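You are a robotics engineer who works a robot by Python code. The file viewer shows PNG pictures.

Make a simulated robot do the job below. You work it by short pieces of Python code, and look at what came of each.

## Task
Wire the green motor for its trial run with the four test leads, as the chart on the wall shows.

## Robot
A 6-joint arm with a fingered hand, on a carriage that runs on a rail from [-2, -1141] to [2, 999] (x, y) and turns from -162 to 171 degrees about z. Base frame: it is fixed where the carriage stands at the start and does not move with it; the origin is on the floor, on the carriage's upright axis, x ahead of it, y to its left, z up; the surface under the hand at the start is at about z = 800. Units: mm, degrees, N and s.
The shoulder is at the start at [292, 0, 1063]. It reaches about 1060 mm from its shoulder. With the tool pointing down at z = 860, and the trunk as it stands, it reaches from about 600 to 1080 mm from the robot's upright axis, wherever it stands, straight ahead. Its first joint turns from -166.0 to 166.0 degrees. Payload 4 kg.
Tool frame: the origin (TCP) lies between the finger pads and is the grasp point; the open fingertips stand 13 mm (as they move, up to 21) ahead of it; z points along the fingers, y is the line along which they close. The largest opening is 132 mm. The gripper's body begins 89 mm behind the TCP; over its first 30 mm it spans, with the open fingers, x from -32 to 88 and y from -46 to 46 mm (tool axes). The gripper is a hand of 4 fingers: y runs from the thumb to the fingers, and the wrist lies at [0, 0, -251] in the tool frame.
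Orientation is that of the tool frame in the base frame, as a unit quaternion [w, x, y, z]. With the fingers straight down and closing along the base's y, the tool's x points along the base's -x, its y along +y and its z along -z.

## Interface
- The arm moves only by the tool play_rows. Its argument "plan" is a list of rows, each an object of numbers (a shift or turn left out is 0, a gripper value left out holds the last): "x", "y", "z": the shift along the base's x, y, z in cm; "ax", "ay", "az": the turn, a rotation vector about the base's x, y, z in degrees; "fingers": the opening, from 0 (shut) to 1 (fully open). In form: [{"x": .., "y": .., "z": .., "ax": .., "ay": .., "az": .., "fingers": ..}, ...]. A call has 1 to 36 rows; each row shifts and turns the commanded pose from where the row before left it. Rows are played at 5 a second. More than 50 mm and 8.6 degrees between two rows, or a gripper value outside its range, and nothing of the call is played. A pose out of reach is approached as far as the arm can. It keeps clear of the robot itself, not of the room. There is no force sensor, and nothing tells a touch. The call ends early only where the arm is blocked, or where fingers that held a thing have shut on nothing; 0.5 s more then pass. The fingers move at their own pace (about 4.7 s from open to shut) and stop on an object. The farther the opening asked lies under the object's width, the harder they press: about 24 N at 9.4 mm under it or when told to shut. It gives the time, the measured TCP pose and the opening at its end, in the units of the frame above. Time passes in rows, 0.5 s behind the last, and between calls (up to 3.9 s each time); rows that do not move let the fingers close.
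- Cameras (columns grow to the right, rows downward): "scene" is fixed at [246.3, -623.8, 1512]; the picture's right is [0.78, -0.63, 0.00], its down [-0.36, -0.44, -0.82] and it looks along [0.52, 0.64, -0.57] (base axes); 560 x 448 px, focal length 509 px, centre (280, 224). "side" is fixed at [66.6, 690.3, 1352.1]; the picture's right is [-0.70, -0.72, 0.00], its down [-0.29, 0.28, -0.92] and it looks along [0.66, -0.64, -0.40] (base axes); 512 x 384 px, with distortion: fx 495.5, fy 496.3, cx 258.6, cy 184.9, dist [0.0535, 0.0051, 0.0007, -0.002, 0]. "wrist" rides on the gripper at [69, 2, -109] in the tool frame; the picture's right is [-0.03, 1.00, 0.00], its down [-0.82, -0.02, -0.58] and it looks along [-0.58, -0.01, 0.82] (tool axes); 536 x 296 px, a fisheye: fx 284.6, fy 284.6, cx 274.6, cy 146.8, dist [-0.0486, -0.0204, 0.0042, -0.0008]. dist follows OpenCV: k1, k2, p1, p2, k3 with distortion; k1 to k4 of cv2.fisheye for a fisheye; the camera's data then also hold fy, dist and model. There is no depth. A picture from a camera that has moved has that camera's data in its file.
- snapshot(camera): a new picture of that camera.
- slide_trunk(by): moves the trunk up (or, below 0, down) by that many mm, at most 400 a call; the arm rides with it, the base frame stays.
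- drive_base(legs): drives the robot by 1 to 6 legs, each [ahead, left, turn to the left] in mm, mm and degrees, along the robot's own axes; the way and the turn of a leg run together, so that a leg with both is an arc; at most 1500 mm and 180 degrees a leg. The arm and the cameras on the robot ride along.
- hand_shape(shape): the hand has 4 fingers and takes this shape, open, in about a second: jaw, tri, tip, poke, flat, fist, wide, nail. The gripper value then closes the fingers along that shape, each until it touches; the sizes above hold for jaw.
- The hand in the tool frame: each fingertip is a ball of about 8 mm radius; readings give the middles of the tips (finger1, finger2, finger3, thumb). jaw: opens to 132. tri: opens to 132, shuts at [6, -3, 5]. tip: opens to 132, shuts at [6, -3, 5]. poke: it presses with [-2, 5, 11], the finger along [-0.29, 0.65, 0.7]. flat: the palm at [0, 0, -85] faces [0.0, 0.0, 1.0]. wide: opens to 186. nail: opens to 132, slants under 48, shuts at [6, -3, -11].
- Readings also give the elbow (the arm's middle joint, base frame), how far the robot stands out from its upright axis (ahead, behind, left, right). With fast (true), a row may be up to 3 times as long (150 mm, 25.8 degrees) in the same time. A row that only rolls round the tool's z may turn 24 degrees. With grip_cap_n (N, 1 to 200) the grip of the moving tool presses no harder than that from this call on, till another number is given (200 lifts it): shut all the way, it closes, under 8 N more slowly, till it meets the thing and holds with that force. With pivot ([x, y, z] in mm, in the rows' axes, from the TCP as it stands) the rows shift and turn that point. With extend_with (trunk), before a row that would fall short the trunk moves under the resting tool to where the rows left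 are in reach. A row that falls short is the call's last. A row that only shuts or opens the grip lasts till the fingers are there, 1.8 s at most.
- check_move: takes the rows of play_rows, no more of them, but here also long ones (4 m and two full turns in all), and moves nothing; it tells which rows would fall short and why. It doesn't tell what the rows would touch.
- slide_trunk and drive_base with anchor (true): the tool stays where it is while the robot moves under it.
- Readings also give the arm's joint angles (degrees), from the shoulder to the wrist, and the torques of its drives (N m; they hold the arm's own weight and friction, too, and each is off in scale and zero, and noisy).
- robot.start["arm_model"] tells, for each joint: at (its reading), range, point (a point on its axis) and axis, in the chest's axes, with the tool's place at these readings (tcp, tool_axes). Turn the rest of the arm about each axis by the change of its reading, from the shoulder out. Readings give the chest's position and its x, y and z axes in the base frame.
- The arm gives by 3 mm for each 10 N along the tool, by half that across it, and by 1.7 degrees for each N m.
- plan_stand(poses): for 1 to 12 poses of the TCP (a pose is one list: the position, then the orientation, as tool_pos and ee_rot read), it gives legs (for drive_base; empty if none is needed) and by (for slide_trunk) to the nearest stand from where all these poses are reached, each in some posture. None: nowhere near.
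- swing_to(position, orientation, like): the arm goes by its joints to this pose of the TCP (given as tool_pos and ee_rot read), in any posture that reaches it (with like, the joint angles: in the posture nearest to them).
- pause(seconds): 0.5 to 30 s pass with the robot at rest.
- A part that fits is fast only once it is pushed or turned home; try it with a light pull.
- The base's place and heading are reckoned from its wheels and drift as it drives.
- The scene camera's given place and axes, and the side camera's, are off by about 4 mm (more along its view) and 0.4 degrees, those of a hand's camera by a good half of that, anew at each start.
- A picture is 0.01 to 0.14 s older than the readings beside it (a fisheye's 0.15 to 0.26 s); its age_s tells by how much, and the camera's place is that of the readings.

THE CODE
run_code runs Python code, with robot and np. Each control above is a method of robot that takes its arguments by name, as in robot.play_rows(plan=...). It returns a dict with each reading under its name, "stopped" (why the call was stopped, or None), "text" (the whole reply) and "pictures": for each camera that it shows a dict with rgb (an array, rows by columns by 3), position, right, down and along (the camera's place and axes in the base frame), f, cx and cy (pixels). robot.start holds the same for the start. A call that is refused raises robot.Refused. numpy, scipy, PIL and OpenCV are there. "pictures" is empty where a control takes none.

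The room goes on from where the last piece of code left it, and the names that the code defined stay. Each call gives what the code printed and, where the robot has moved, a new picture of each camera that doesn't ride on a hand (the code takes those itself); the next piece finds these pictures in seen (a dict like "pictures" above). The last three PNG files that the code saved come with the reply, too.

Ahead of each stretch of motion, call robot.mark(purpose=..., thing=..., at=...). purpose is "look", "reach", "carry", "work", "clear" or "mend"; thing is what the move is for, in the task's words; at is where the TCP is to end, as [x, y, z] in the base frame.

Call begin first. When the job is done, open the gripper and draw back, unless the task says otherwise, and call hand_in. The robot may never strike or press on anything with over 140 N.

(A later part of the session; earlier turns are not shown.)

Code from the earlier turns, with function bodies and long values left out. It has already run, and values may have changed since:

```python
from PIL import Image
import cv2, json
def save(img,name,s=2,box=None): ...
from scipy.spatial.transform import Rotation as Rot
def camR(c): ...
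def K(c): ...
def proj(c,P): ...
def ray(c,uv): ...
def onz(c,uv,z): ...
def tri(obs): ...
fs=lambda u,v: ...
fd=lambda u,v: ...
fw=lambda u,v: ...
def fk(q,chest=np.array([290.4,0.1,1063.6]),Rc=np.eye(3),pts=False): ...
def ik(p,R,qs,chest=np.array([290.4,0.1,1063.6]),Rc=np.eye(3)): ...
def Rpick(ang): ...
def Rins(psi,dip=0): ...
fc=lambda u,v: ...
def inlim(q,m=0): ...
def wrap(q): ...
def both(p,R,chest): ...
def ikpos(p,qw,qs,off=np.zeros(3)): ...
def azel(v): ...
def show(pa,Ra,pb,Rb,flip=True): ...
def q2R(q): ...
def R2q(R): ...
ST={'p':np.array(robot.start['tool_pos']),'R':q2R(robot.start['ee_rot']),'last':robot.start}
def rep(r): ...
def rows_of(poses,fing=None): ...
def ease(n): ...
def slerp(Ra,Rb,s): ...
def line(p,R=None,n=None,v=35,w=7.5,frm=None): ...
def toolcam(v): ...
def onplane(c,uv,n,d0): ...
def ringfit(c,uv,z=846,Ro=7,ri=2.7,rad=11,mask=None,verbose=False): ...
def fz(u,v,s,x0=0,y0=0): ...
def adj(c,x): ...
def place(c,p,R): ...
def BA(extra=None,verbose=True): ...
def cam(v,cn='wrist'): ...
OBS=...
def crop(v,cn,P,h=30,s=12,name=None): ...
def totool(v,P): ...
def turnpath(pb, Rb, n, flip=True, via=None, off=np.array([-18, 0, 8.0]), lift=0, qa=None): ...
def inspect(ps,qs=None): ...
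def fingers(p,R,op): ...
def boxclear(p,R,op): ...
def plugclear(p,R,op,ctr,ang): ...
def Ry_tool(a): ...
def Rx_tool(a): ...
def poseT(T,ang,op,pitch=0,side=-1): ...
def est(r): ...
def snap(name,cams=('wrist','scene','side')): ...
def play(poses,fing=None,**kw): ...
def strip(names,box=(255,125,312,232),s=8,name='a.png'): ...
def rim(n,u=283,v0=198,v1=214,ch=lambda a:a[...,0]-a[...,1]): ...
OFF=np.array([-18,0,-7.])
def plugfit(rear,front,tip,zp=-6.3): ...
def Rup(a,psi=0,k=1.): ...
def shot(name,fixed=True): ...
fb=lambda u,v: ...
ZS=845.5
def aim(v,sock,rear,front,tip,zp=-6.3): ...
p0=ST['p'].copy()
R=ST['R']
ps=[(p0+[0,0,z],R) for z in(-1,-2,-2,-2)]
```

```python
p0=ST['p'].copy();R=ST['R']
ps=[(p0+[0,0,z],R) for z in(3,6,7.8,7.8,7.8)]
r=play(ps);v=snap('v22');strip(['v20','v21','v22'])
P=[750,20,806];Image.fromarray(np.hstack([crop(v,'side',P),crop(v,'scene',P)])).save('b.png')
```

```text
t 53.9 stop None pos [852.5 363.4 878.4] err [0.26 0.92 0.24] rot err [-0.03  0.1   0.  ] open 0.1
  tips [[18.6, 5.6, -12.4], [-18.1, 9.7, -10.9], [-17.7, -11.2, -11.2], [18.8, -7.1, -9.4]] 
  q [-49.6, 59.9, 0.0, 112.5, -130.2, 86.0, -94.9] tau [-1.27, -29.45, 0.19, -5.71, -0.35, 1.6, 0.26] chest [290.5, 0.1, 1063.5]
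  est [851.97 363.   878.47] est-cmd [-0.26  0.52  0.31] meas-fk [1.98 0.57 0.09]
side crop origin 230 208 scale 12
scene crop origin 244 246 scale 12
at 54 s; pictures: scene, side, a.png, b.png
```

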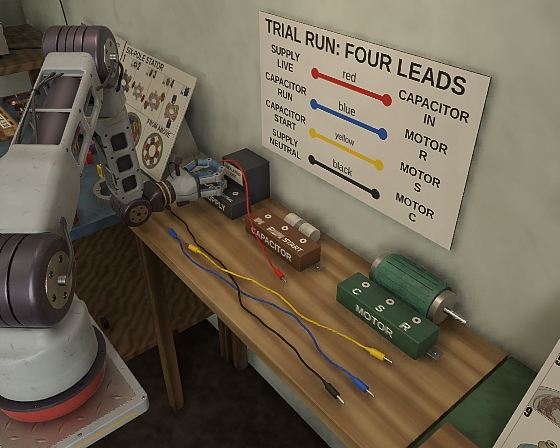

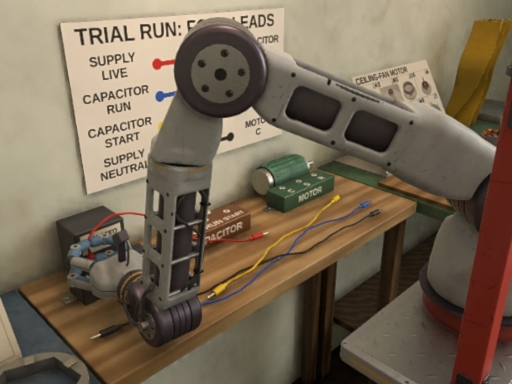

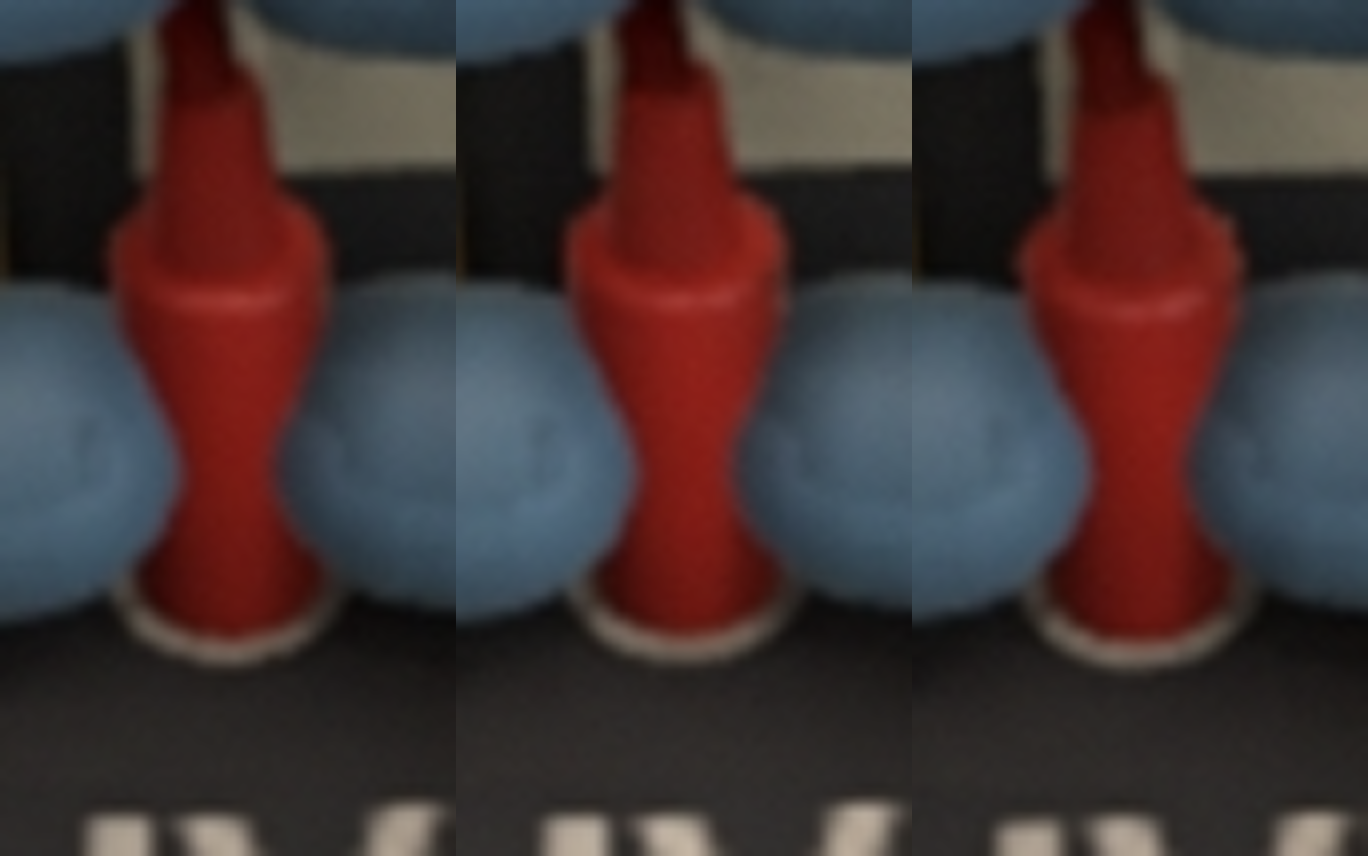

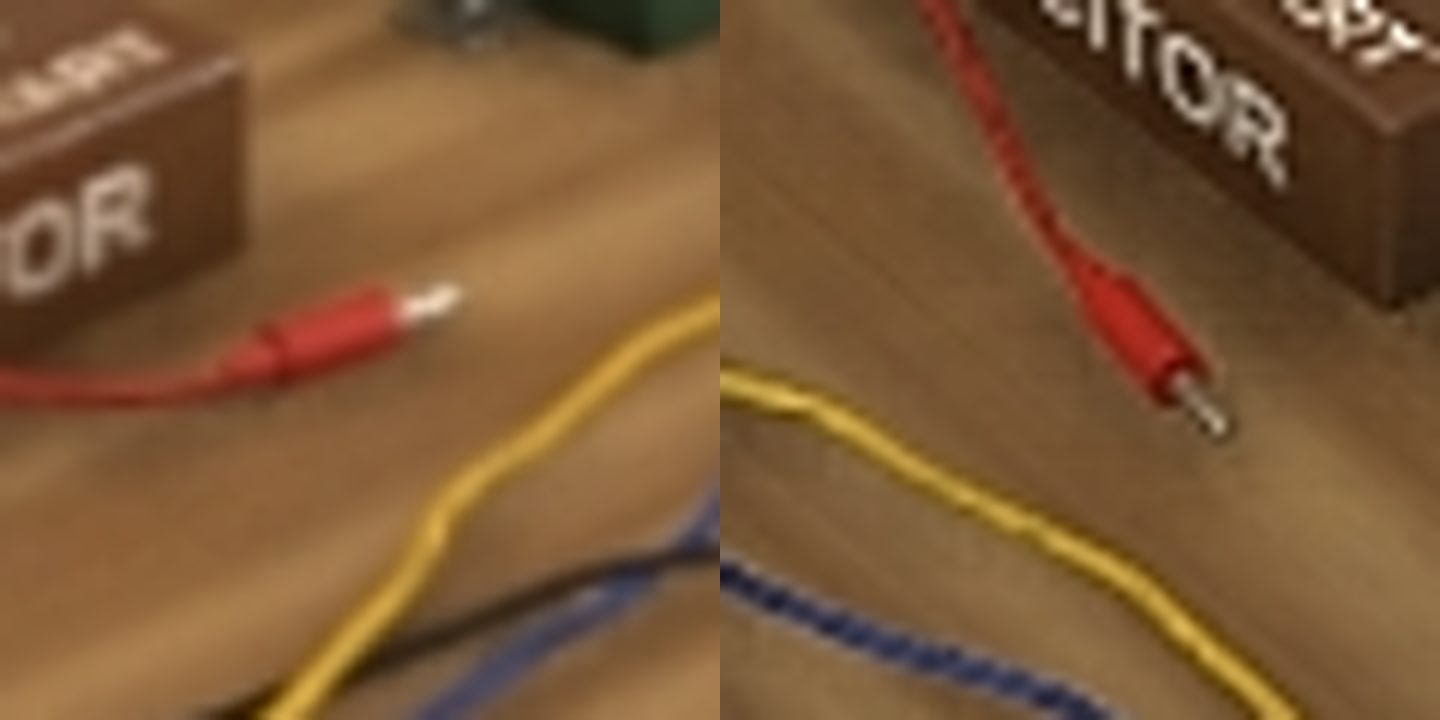

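```python
def release(thing,op=22,back=50,up=15):
    p0,R=ST['p'].copy(),ST['R'];h=R[:,2]*[1,1,0];h/=np.linalg.norm(h)
    robot.mark(purpose='clear',thing=thing,at=[float(x) for x in p0-h*back+[0,0,up]])
    p1=p0+[0,0,-1]
    ps=[(p1,R)]*5+[(p1-h*back*s+np.array([0,0,up])*s**2,R) for s in ease(6)]
    return play(ps,op/132)
r=release('red lead, plug in SUPPLY LIVE')
v=snap('v23');save(v['wrist']['rgb'],'w.png',2.5)
P=[750,20,806];Image.fromarray(np.hstack([crop(v,'side',P),crop(v,'scene',P)])).save('b.png')
```

```text
t 56.5 stop None pos [801.9 362.9 895. ] err [-0.34  0.42  2.84] rot err [0.13 0.1  0.  ] open 22.4
  tips [[17.5, 19.3, -10.5], [-17.8, 17.8, -10.9], [-18.0, -18.7, -10.2], [18.8, -19.3, -10.1]] 
  q [-54.5, 56.9, 0.0, 118.8, -125.5, 88.5, -92.5] tau [0.15, -26.98, 0.51, -4.45, 0.04, 1.07, 0.2] chest [290.3, 0.1, 1063.6]
  est [801.61 362.76 894.6 ] est-cmd [-0.63  0.28  2.43] meas-fk [1.59 0.13 0.87]
side crop origin 230 208 scale 12
scene crop origin 244 246 scale 12
at 57 s; pictures: scene, side, w.png, b.png
```

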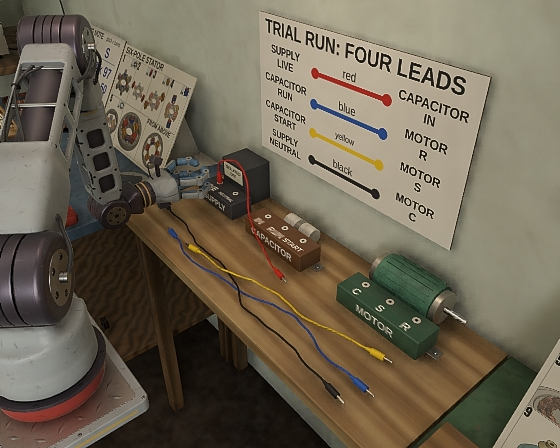

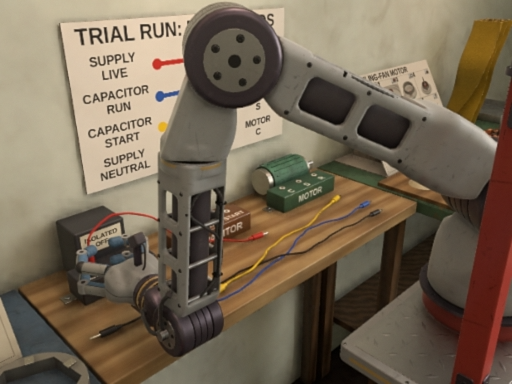

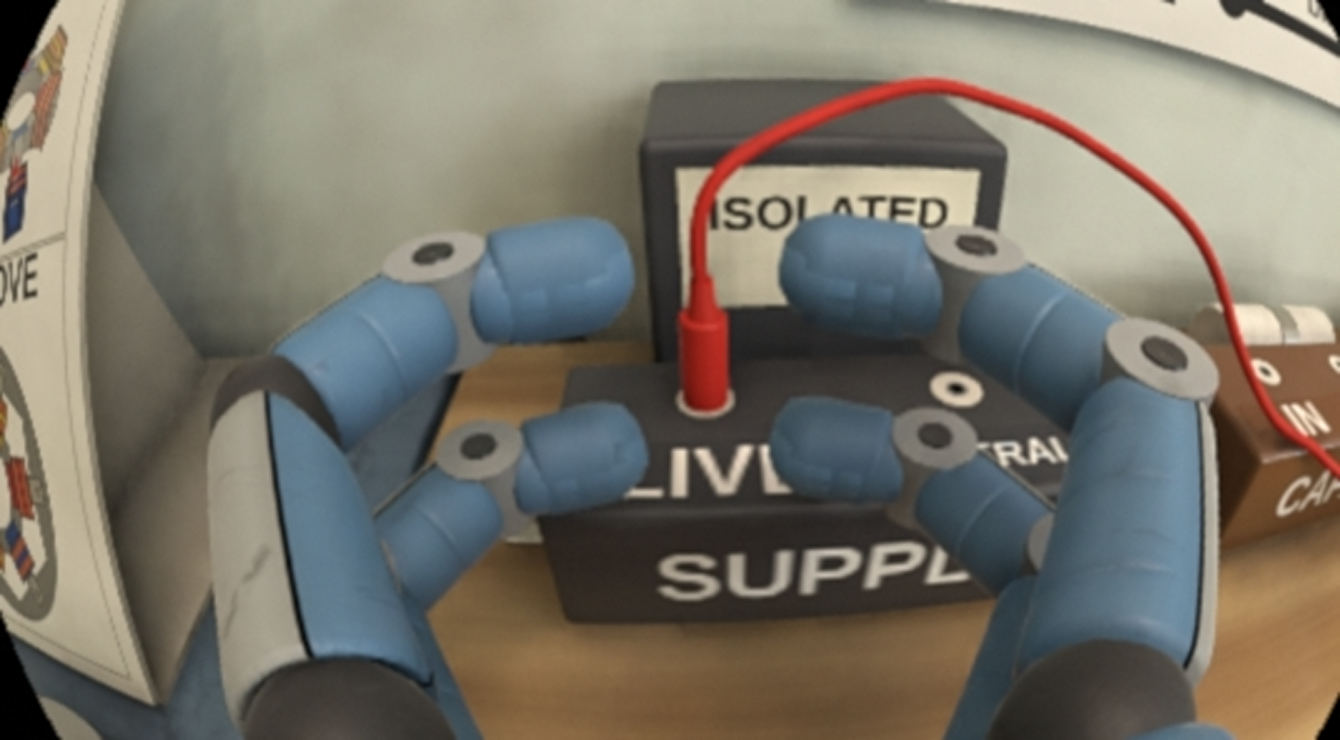

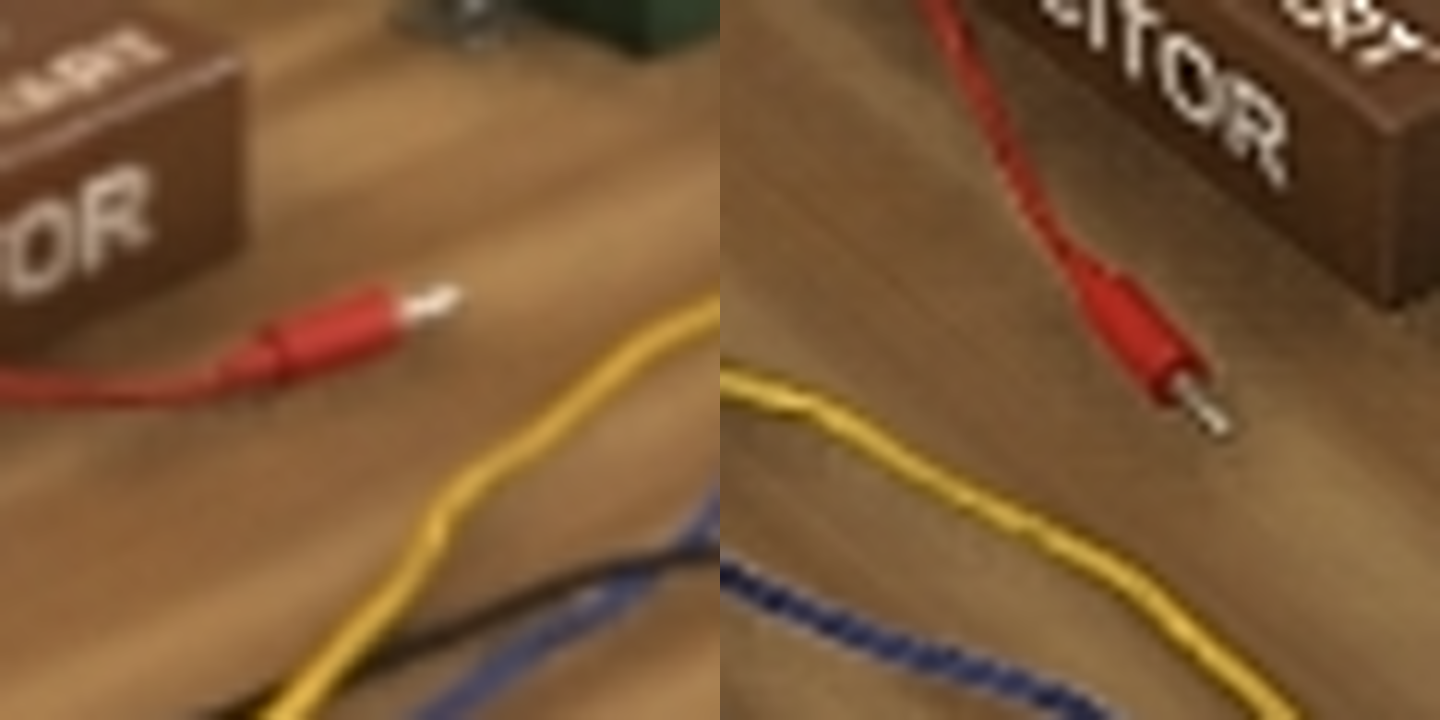

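```python
ST['p']=est(ST['last'])[0]
cd,cs=cam(v,'side'),cam(v,'scene')
Q=[]
for a_,b_ in zip([(462,292),(335,336),(222,375)],[(1229,432),(1141,337),(1070,257)]):
    P,e=tri([(cd,fz(*a_,12,230,208)),(cs,fz(b_[0]-720,b_[1],12,244,246))]);print(P,e);Q.append(P)
d=Q[0]-Q[2];ang=np.degrees(np.arctan2(d[1],d[0]));ctr=Q[1];print(ang)
def cmask(rgb,col):
    a=rgb.astype(float);r,g,b=a[...,0],a[...,1],a[...,2];s=r+g+b+1
    return {'red':((r-g)/s>.33)&(r>85),'blu':((b-r)/s>.1)&((b-g)/s>.12),'yel':((g-b)/s>.22)&(r>150)}[col]
def cable3d(v,col,tol=.6):
    cd,cs=cam(v,'side'),cam(v,'scene');m1=cmask(cs['rgb'],col);dt=cv2.distanceTransform((~cmask(cd['rgb'],col)).astype(np.uint8),cv2.DIST_L2,3);out=[]
    for y,x in zip(*np.nonzero(m1)):
        d=ray(cs,(x,y));Z=np.arange(801,1010,2.);P=cs['position']+np.outer((Z-cs['position'][2])/d[2],d)
        P=P[(P[:,0]>600)&(P[:,0]<930)&(P[:,1]<460)]
        if len(P)==0: continue
        u=np.round(proj(cd,P)).astype(int);ok=(u[:,0]>=0)&(u[:,0]<512)&(u[:,1]>=0)&(u[:,1]<384);P,u=P[ok],u[ok]
        k=dt[u[:,1],u[:,0]]<tol
        if k.any(): out.append(P[k].mean(0))
    return np.array(out)
C=cable3d(v,'red')
for y in range(0,380,20):
    k=np.abs(C[:,1]-y)<6
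    if k.any(): print(np.median(C[k],0).round())
R=Rpick(ang);p=ctr+R[:,0]*21;p[2]=797.5;print(boxclear(p,R,20))
for u in[(940,480),(1020,520),(1130,585),(1230,665)]: print(onz(cs,fz(u[0]-720,u[1],12,244,246),803))
```

```text
[757.48 -11.37 806.52] [-0.12 -0.15 -0.08  0.15]
[761.62  17.79 806.81] [-0.07 -0.08 -0.04  0.09]
[765.56  42.82 807.02] [-0.06 -0.08 -0.04  0.09]
-98.47330181782091
[761.  20. 807.]
[762.  37. 810.]
[772.  62. 806.]
[776.  80. 815.]
[778.  97. 825.]
[789. 123. 824.]
[860. 325. 917.]
[905. 336. 861.]
[842. 361. 862.]
-8.5
[713.89  14.   803.  ]
[718.25  -2.79 803.  ]
[722.57 -27.38 803.  ]
[723.18 -53.05 803.  ]
at 57 s; pictures: none, as the robot has not moved
```

```python
ctr=np.array([761.6,17.8,806.6])
for a_ in(-12,-18,-24):
  for op in(28,34):
    p,R=poseT((779.5,27,811),a_,op,6,side=1)
    print(a_,op,round(boxclear(p,R,op),1),plugclear(p,R,op,ctr,-98.5))
pb,Rb=poseT((778,27,848),-18,34,6,side=1)
ps,qs=turnpath(pb,Rb,24,via=[[700,340,900],[700,60,940]],off=OFF);inspect(ps,qs)
print([round(boxclear(p,R,34)) for p,R in ps]);print([round(np.vstack(fingers(p,R,34))[:,0].max()) for p,R in ps])
```

```text
-12 28 5.4 [ 7.04 13.54  2.93  4.54]
-12 34 5.6 [ 7.04 14.68  2.93  6.51]
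-18 28 2.1 [ 7.1  16.47  2.93  0.26]
-18 34 2.3 [ 7.1  18.47  2.93  2.45]
-24 28 -1.1 [ 7.71 17.99  2.93 -3.6 ]
-24 34 -0.7 [ 7.71 21.51  2.93 -0.76]
0 [798. 362. 895.] pin [ 69. -89.] z [-1.  1.] wr [547. 366. 893.] step 3 1.2 [ -55.   56.    0.  119. -124.   88.  -93.]
1 [792. 358. 897.] pin [101. -87.] z [-3. -1.] wr [542. 371. 900.] step 7 2.5 [ -56.   56.    0.  119. -121.   87.  -92.]
2 [784. 352. 899.] pin [113. -85.] z [-6. -2.] wr [534. 378. 910.] step 11 4.0 [ -57.   54.    0.  119. -116.   85.  -91.]
3 [773. 341. 903.] pin [115. -81.] z [-10.  -5.] wr [527. 386. 924.] step 16 5.9 [ -59.   52.    0.  120. -110.   82.  -91.]
4 [764. 327. 906.] pin [113. -77.] z [-15.  -8.] wr [523. 392. 940.] step 17 6.4 [ -59.   50.    0.  120. -104.   80.  -90.]
5 [755. 310. 908.] pin [110. -73.] z [-20. -11.] wr [524. 395. 956.] step 19 7.0 [-59.  48.   0. 120. -98.  77. -89.]
6 [747. 291. 911.] pin [105. -68.] z [-25. -15.] wr [528. 396. 974.] step 20 7.7 [-59.  46.   0. 120. -92.  75. -88.]
7 [741. 271. 912.] pin [101. -63.] z [-31. -18.] wr [536. 393. 992.] step 22 8.3 [-58.  44.   0. 120. -86.  72. -87.]
8 [734. 249. 914.] pin [ 95. -58.] z [-37. -23.] wr [ 549.  388. 1010.] step 23 8.9 [-56.  41.   0. 120. -80.  70. -86.]
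9 [729. 225. 914.] pin [ 89. -53.] z [-43. -27.] wr [ 566.  378. 1029.] step 24 9.6 [-54.  39.   0. 120. -73.  67. -85.]
10 [724. 202. 914.] pin [ 83. -47.] z [-50. -32.] wr [ 587.  364. 1047.] step 24 10.1 [-51.  37.   0. 120. -67.  64. -85.]
11 [720. 178. 913.] pin [ 76. -41.] z [-56. -37.] wr [ 610.  344. 1065.] step 24 10.7 [-47.  35.   0. 120. -61.  62. -84.]
12 [717. 155. 911.] pin [ 68. -36.] z [-64. -43.] wr [ 635.  320. 1081.] step 24 11.1 [-43.  33.   0. 120. -55.  59. -83.]
13 [715. 132. 908.] pin [ 60. -30.] z [-71. -48.] wr [ 660.  291. 1094.] step 23 11.5 [-38.  31.   0. 120. -49.  57. -82.]
14 [713. 111. 904.] pin [ 51. -25.] z [-79. -54.] wr [ 684.  257. 1106.] step 22 11.7 [-33.  30.   0. 120. -43.  54. -81.]
15 [714.  91. 899.] pin [ 42. -21.] z [-87. -59.] wr [ 706.  221. 1114.] step 20 11.8 [-28.  29.   0. 120. -37.  52. -80.]
16 [715.  73. 893.] pin [ 33. -17.] z [-96. -64.] wr [ 726.  182. 1119.] step 19 11.8 [-23.  29.   0. 119. -31.  49. -79.]
17 [718.  56. 886.] pin [ 23. -13.] z [-105.  -69.] wr [ 741.  143. 1121.] step 18 11.6 [-18.  29.   0. 119. -24.  47. -79.]
18 [723.  42. 878.] pin [ 14. -11.] z [-116.  -74.] wr [ 754.  105. 1119.] step 17 11.3 [-13.  29.   0. 119. -18.  44. -78.]
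19 [729.  30. 869.] pin [ 4. -8.] z [-130.  -78.] wr [ 763.   70. 1114.] step 17 10.9 [ -8.  30.   0. 118. -12.  42. -77.]
20 [737.  20. 858.] pin [-5. -7.] z [-149.  -81.] wr [ 770.   39. 1106.] step 17 10.4 [ -5.  31.   0. 118.  -6.  39. -76.]
21 [744.  14. 849.] pin [-12.  -6.] z [-171.  -83.] wr [ 774.   19. 1098.] step 13 7.5 [ -2.  32.   0. 118.  -1.  37. -75.]
22 [749.  10. 842.] pin [-16.  -6.] z [172. -84.] wr [ 776.    7. 1092.] step 9 4.8 [ -1.  33.   0. 117.   2.  36. -75.]
23 [752.   9. 839.] pin [-18.  -6.] z [162. -84.] wr [ 777.    1. 1089.] step 5 2.4 [ -0.  33.   0. 117.   3.  35. -75.]
every row is in reach
fingertips at the last pose, as now bent (base frame): [[743.0, 32.0, 850.0], [777.0, 20.0, 846.0], [765.0, -16.0, 846.0], [730.0, -4.0, 850.0]]
[28, 33, 41, 50, 59, 67, 73, 79, 83, 86, 91, 89, 89, 88, 85, 82, 77, 71, 64, 56, 41, 29, 20, 15]
[788, 783, 776, 768, 761, 756, 752, 751, 750, 750, 752, 755, 760, 764, 767, 768, 767, 765, 762, 762, 769, 779, 788, 792]
at 57 s; pictures: scene, side
```

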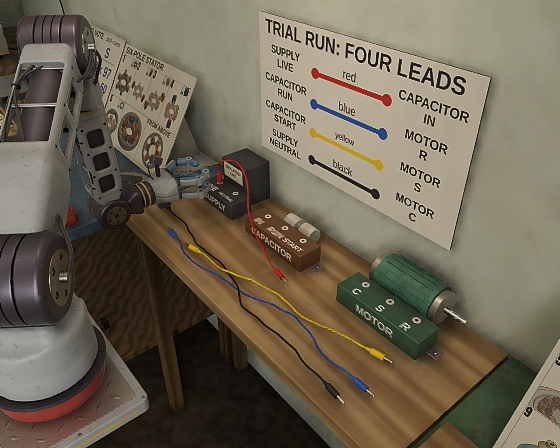

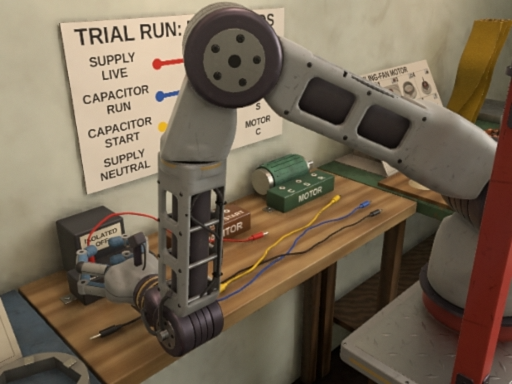

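```python
def retime(dense,v=32,w=8.2,qs=None):
    pts=[(ST['p'],ST['R'])]+dense
    c=np.r_[0,np.cumsum([max(np.linalg.norm(b[0]-a[0])/v,np.degrees(Rot.from_matrix(b[1]@a[1].T).magnitude())/w,1e-9) for a,b in zip(pts,pts[1:])])]
    n=int(np.ceil(c[-1]))+3;out=[];oq=[]
    for s in ease(n)*c[-1]:
        i=min(np.searchsorted(c,s,side='right')-1,len(c)-2);t=(s-c[i])/(c[i+1]-c[i])
        out.append((pts[i][0]+(pts[i+1][0]-pts[i][0])*t,slerp(pts[i][1],pts[i+1][1],t)))
        if qs: oq.append(qs[i])
    out[-1]=dense[-1];return out,oq
def travel(pb,Rb,via=None,flip=True,**kw):
    d,qs=turnpath(pb,Rb,80,flip=flip,via=via,off=OFF);return retime(d,qs=qs,**kw)
pb,Rb=poseT((779,27,842),-15,32,6,side=1)
ps,qs=travel(pb,Rb,via=[[700,340,900],[715,50,945]]);print(len(ps),min(boxclear(p,R,32) for p,R in ps))
robot.mark(purpose='reach',thing='red lead, right plug',at=[float(pb[0]),float(pb[1]),802.])
r=play(ps+[ps[-1]]*2,32/132)
v=snap('v24');save(v['wrist']['rgb'],'w.png',2.5);print((proj(cam(v),Q)+.5)*2.5-.5)
```

```text
27 11.87523792534456
t 62.4 stop None pos [753.6   8.9 830.9] err [-0.79  0.15 -2.04] rot err [-0.   -0.1  -0.19] open 30.4
  tips [[17.3, 24.2, -10.6], [-18.0, 24.1, -11.1], [-17.6, -24.0, -11.6], [19.6, -24.0, -9.9]] 
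  q [-0.2, 34.2, 0.0, 117.0, 2.7, 34.4, -77.0] tau [-0.53, -23.04, 0.42, -7.2, -0.02, -0.01, 0.2] chest [290.3, 0.1, 1063.6]
  est [754.33   8.53 831.38] est-cmd [-0.05 -0.21 -1.56] meas-fk [-0.12  0.51 -0.59]
[[618.69 317.37]
 [754.07 299.75]
 [869.64 287.51]]
at 62 s; pictures: scene, side, w.png
```

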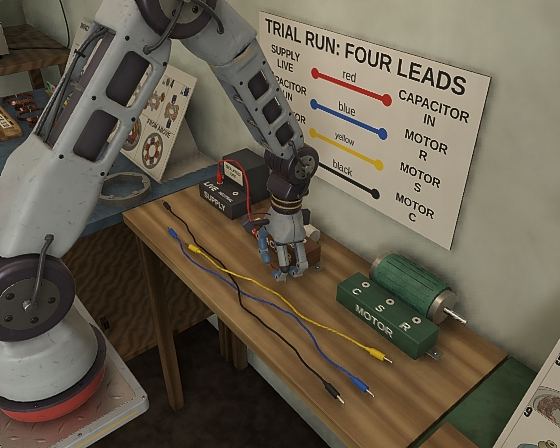

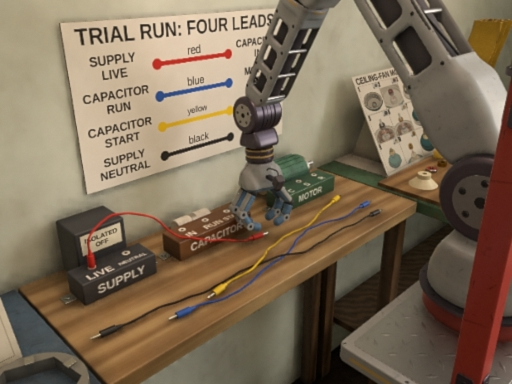

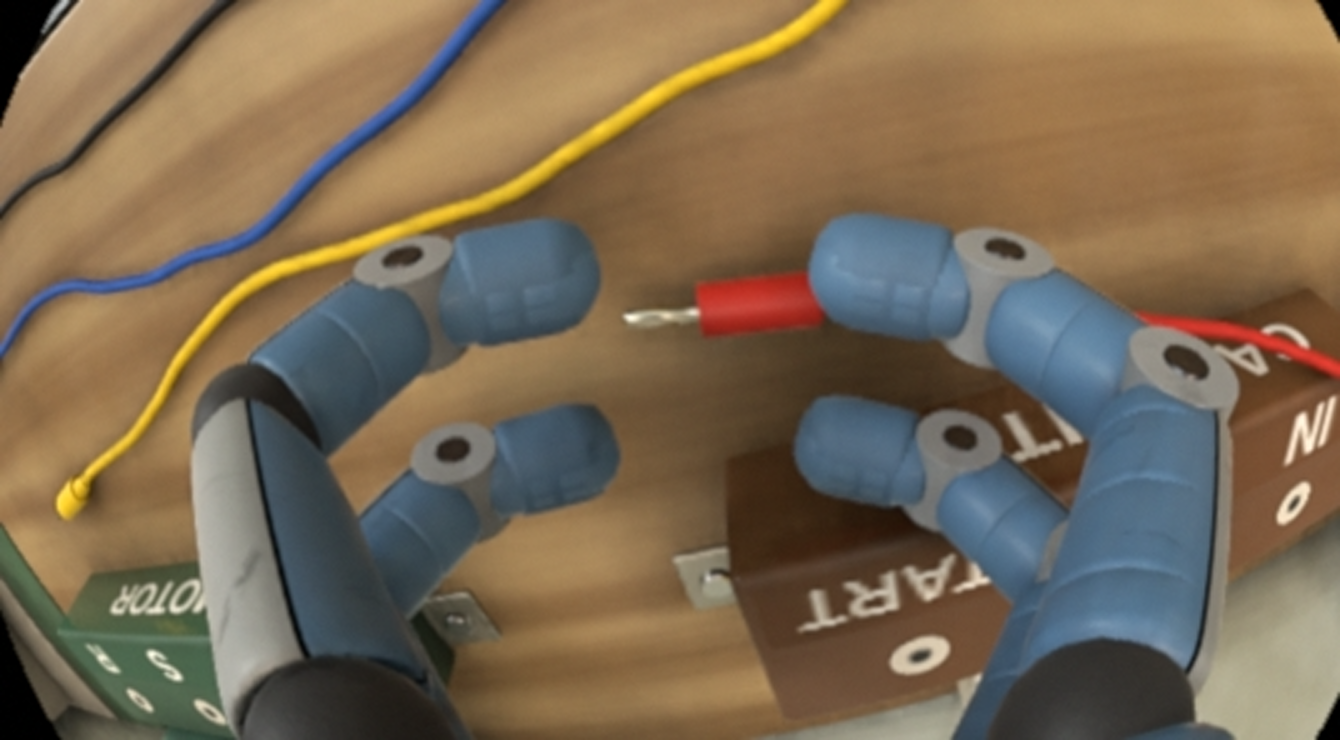

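```python
cw=cam(v)
for k,uv in(('START',(919,656)),('IN',(1294,503))):
    u=ringfit(cw,fw(*uv),Ro=7.8,rad=11,verbose=True);print(onz(cw,u,ZS));OBS.append(('v24','wrist',k,u,.3))
def sync(): ST['p']=est(ST['last'])[0]
sync()
keys=[((779,27,z),-15,32,6) for z in(838,831,823,816,812)]+[((x,y,811.3),-15,32,6) for x,y in((777,27),(773,27.3),(767,27.6),(761,28),(755,28.5),(750.5,29))]
keys+=[((751,29,816),-15,32,6),((752,28.5,823),-17,32,5),((752,28,829),-23,30,4)]+[((753,27.5-i*.7,min(832+i,835)),-31-8*i,max(27-3*i,20),max(3-i,0)) for i in range(9)]+[((753,21,835),-100,20,0),((753,21,835),-102,20,0)]
ps=[poseT(*k,side=1) for k in keys]
print([round(boxclear(p,R,k[2])) for (p,R),k in zip(ps,keys)])
r=play(ps+[ps[-1]]*2,[k[2]/132 for k in keys]+[20/132]*2)
v=snap('v25');save(v['wrist']['rgb'],'w.png',2.5)
```

```text
[367.57 261.71   7.75   2.94   0.76] 6.016010918657978
[845.85  37.   845.5 ]
[517.01 200.89   7.91   3.04   0.63] 6.890728871385195
[845.95 161.77 845.5 ]
[11, 9, 7, 6, 5, 6, 10, 16, 22, 28, 32, 33, 33, 32, 29, 27, 25, 23, 21, 20, 19, 19, 16, 14, 13]
t 67.9 stop None pos [739.5  42.5 824.4] err [0.36 0.15 0.4 ] rot err [ 0.09  0.07 -0.02] open 19.2
  tips [[18.2, 17.7, -10.9], [-17.3, 18.4, -11.3], [-17.7, -17.7, -10.2], [19.8, -17.1, -9.8]] 
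  q [-5.4, 32.0, 0.0, 123.6, 0.1, 24.4, 17.5] tau [0.45, -22.03, 0.54, -6.27, 0.17, 0.03, 0.13] chest [290.3, 0.1, 1063.6]
  est [739.82  42.53 824.71] est-cmd [0.68 0.18 0.71] meas-fk [ 0.57 -0.15 -0.32]
at 68 s; pictures: scene, side, w.png
```

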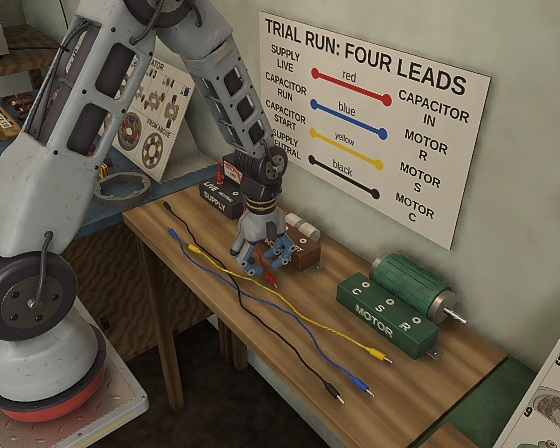

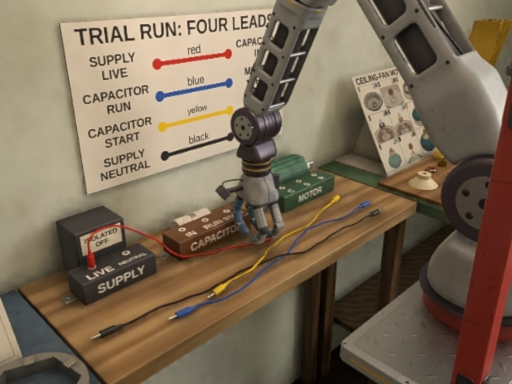

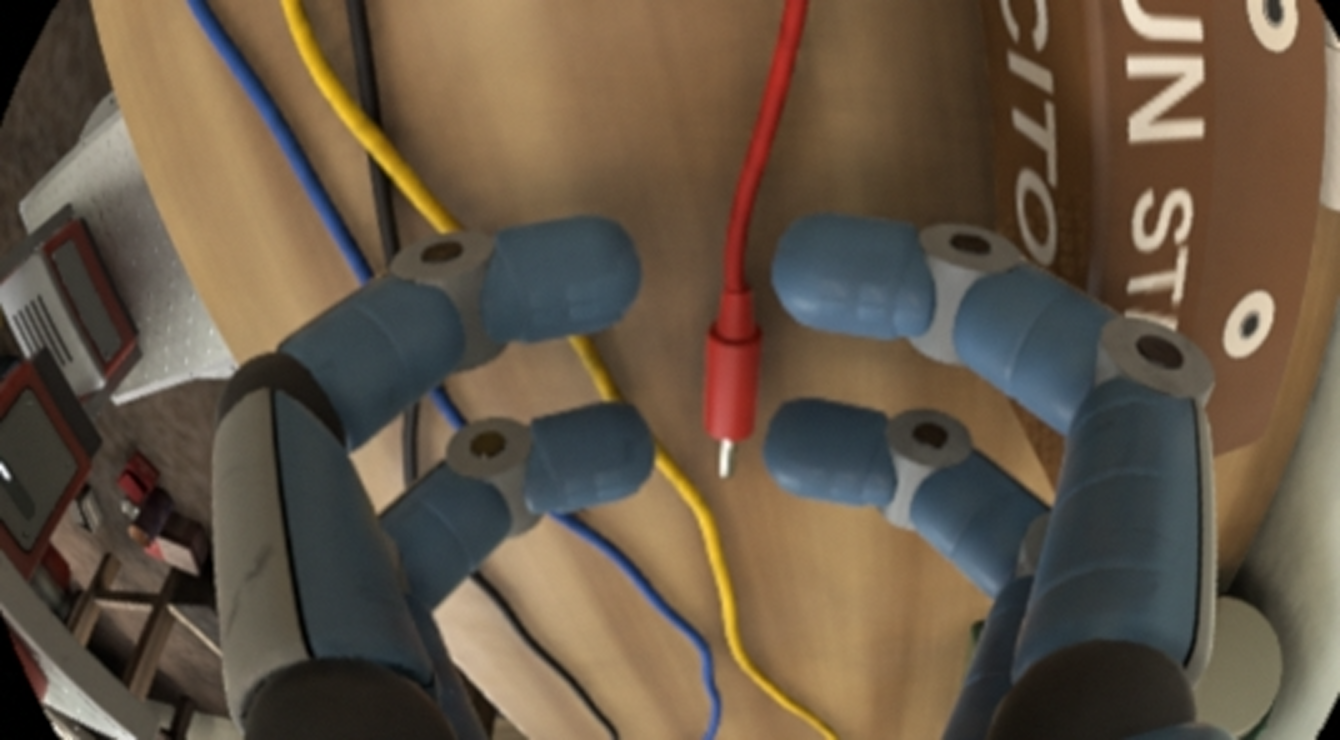

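```python
sync();c=cam(v)
def lying(c,rear,front,tip,f=fw):
    A=onz(c,f(*rear),812.7);B=onz(c,f(*front),812.7);T=onz(c,f(*tip),808);d=T-A;ctr=(A+B)/2;ctr[2]=806.7
    ang=np.degrees(np.arctan2(d[1],d[0]));print('ctr',ctr,'ang',ang,'len',np.linalg.norm(B-A),np.linalg.norm((T-B)[:2]));return ctr,ang
ctr,ang=lying(c,(734,344),(728,439),(724,477))
print('cable',[onz(c,fw(*u),805) for u in[(735,280),(742,210),(765,140)]],'yellow',[onz(c,fw(*u),803) for u in[(580,345),(607,395),(662,460)]])
for da in(0,3,6):
  for dx in(0,-2,-3):
    R=Rpick(ang+da);p=ctr+R[:,0]*21+[dx,0,0];p[2]=798.2
    print(da,dx,round(boxclear(p,R,19.5),1),plugclear(p,R,19.5,ctr,ang),p+R@[-18,-17.7,-11])
```

```text
ctr [740.26  18.86 806.7 ] ang -104.24177958881485 len 25.452568300615585 16.51747385008985
cable [array([746.13,  41.33, 805.  ]), array([750.61,  56.2 , 805.  ]), array([757.73,  69.34, 805.  ])] yellow [array([709.76,  32.42, 803.  ]), array([711.45,  17.75, 803.  ]), array([718.56,  -4.92, 803.  ])]
0 0 -6.0 [7.93 7.93 3.93 3.93] [723.84  26.12 809.2 ]
0 -2 -4.3 [6.01 9.85 2.01 5.85] [721.84  26.12 809.2 ]
0 -3 -3.5 [ 5.05 10.81  1.05  6.81] [720.84  26.12 809.2 ]
3 0 -4.8 [5.88 9.92 3.75 4.06] [723.48  25.25 809.2 ]
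3 -2 -3.2 [ 3.97 11.85  1.83  5.98] [721.48  25.25 809.2 ]
3 -3 -2.4 [ 3.02 12.81  0.87  6.94] [720.48  25.25 809.2 ]
6 0 -3.6 [ 3.8  11.87  3.52  4.14] [723.17  24.36 809.2 ]
6 -2 -1.9 [ 1.9  13.8   1.6   6.06] [721.17  24.36 809.2 ]
6 -3 -1.0 [ 0.96 14.76  0.65  7.02] [720.17  24.36 809.2 ]
at 68 s; pictures: none, as the robot has not moved
```

```python
R=Rpick(ang+3);p=ctr+R[:,0]*21.5
robot.mark(purpose='reach',thing='red lead, right plug',at=[float(p[0]-5.5),float(p[1]),797.])
ps=[(np.array([p[0]+dx,p[1],z]),R) for dx,z in((-1,821),(-1,815),(-1,809),(-1.8,804),(-3.6,801),(-5.3,798.5),(-5.6,796.8))]
print([round(boxclear(p_,R,16),1) for p_,_ in ps])
r=play(ps+[ps[-1]],16/132)
v=snap('v26');save(v['wrist']['rgb'],'w.png',5,(150,40,420,260))
```

```text
[np.float64(9.0), np.float64(5.8), np.float64(2.6), np.float64(0.6), np.float64(0.6), np.float64(0.9), np.float64(0.8)]
t 69.8 stop None pos [737.3  39.1 797.9] err [-1.55 -0.84  1.1 ] rot err [ 0.15 -0.18 -0.36] open 15.8
  tips [[17.7, 16.3, -11.1], [-17.9, 16.6, -11.5], [-17.5, -15.0, -11.4], [18.9, -16.1, -10.8]] 
  q [-5.1, 35.1, 0.0, 124.4, -0.1, 20.2, 16.7] tau [0.39, -21.42, 0.38, -7.56, -0.01, -0.65, 0.22] chest [290.2, 0.1, 1063.6]
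  est [737.07  39.38 798.05] est-cmd [-1.78 -0.56  1.25] meas-fk [ 1.48 -0.57 -0.05]
at 70 s; pictures: scene, side, w.png
```

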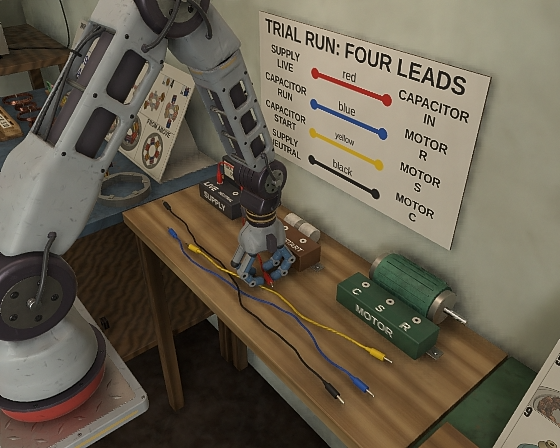

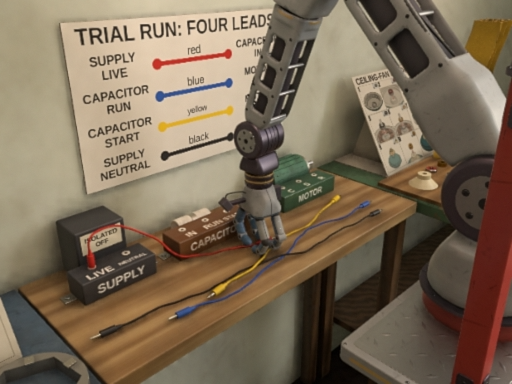

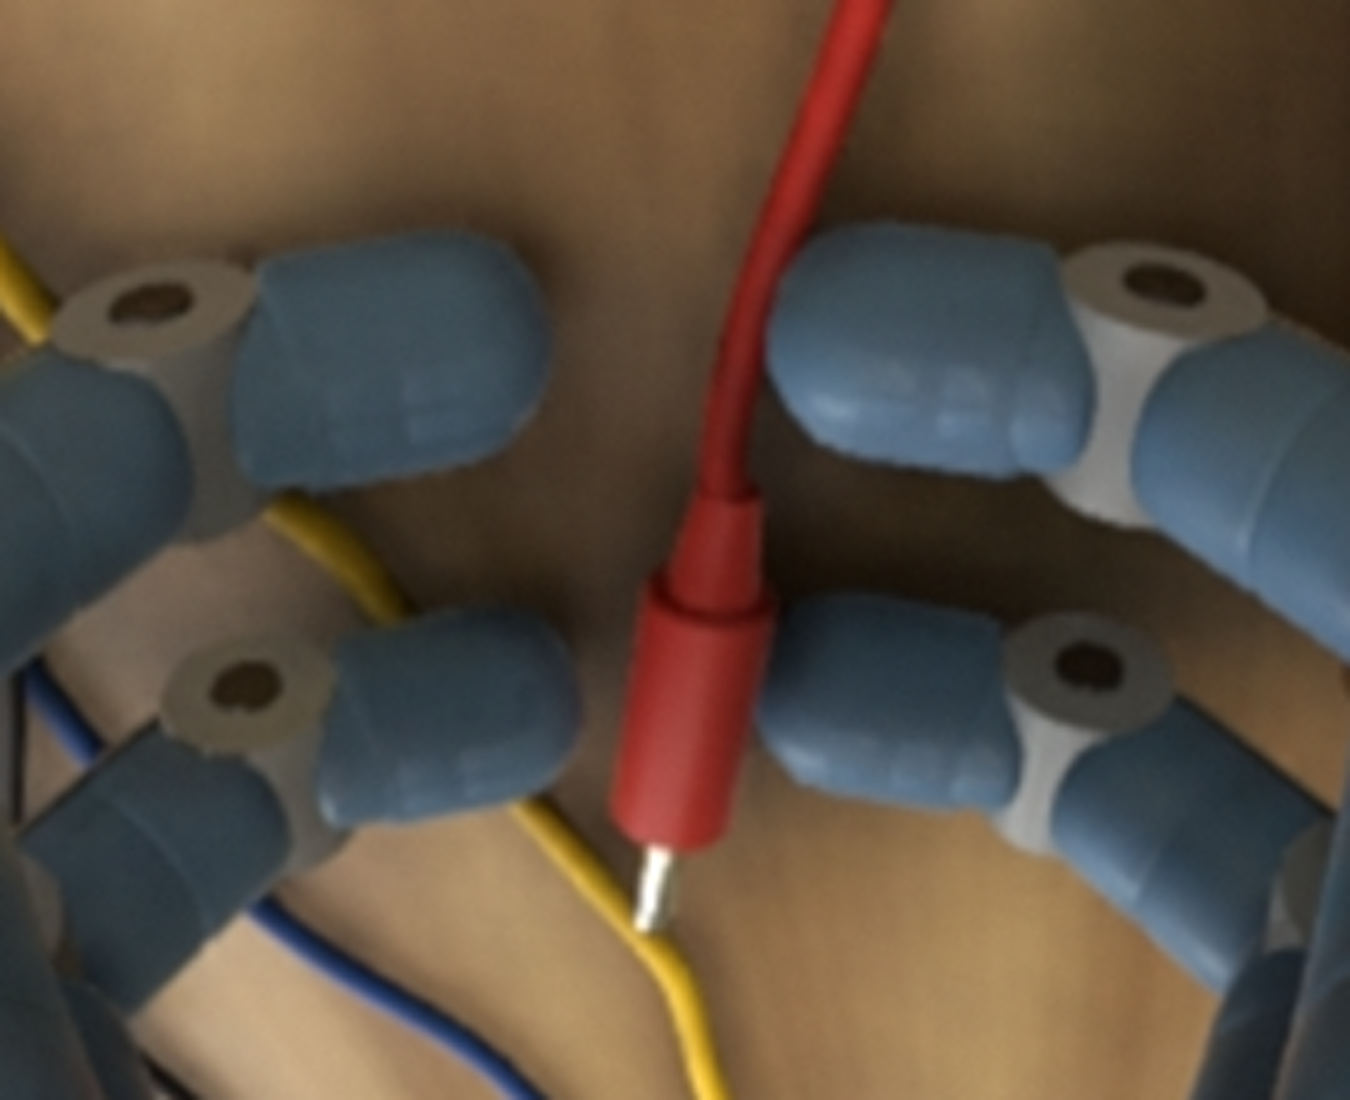

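```python
def about(p,R,Rn,off=OFF): return (p+R@off-Rn@off,Rn)
p,R=ST['p']+[-1,0,-.3],ST['R'];Rn=Rot.from_rotvec([0,0,np.radians(-3)]).as_matrix()@R
pn=about(p,R,Rn)
r=play([(p,R),pn,pn,pn],0,grip_cap_n=5)
robot.mark(purpose='carry',thing='red lead, right plug to CAPACITOR IN',at=[852,160,900])
ps=line(ST['p']+[-3,0,28],n=5);r=play(ps+[ps[-1]])
v=shot('v27')
```

```text
t 71.2 stop None pos [738.4  38.7 798.8] err [-0.37 -1.04  2.3 ] rot err [ 0.12 -0.34  0.11] open 0.9
  tips [[18.3, 6.6, -8.9], [-18.2, 11.1, -9.6], [-18.3, -13.6, -10.2], [18.9, -7.8, -9.7]] 
  q [-5.0, 35.2, 0.0, 124.1, 0.3, 20.5, 18.8] tau [-0.06, -19.5, 0.39, -5.08, 0.23, -0.19, 0.14] chest [290.2, 0.1, 1063.6]
  est [738.3   39.19 798.47] est-cmd [-0.47 -0.55  1.97] meas-fk [ 1.26 -0.92  0.75]
t 72.7 stop None pos [734.8  39.2 825.3] err [-0.97 -0.54  0.8 ] rot err [ 0.03 -0.41  0.02] open 1.5
  tips [[18.5, 6.7, -9.9], [-17.5, 9.9, -10.8], [-18.2, -12.9, -10.7], [18.9, -7.8, -9.7]] 
  q [-5.0, 31.5, 0.0, 124.6, -0.1, 23.6, 19.2] tau [0.28, -21.2, 0.34, -6.32, 0.1, -0.08, 0.14] chest [290.3, 0.1, 1063.6]
  est [735.44  38.88 825.42] est-cmd [-0.33 -0.85  0.92] meas-fk [ 0.03  0.43 -0.01]
side crop origin 243 199 scale 12
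scene crop origin 239 245 scale 12
at 73 s; pictures: scene, side, w.png, b.png, a.png
```

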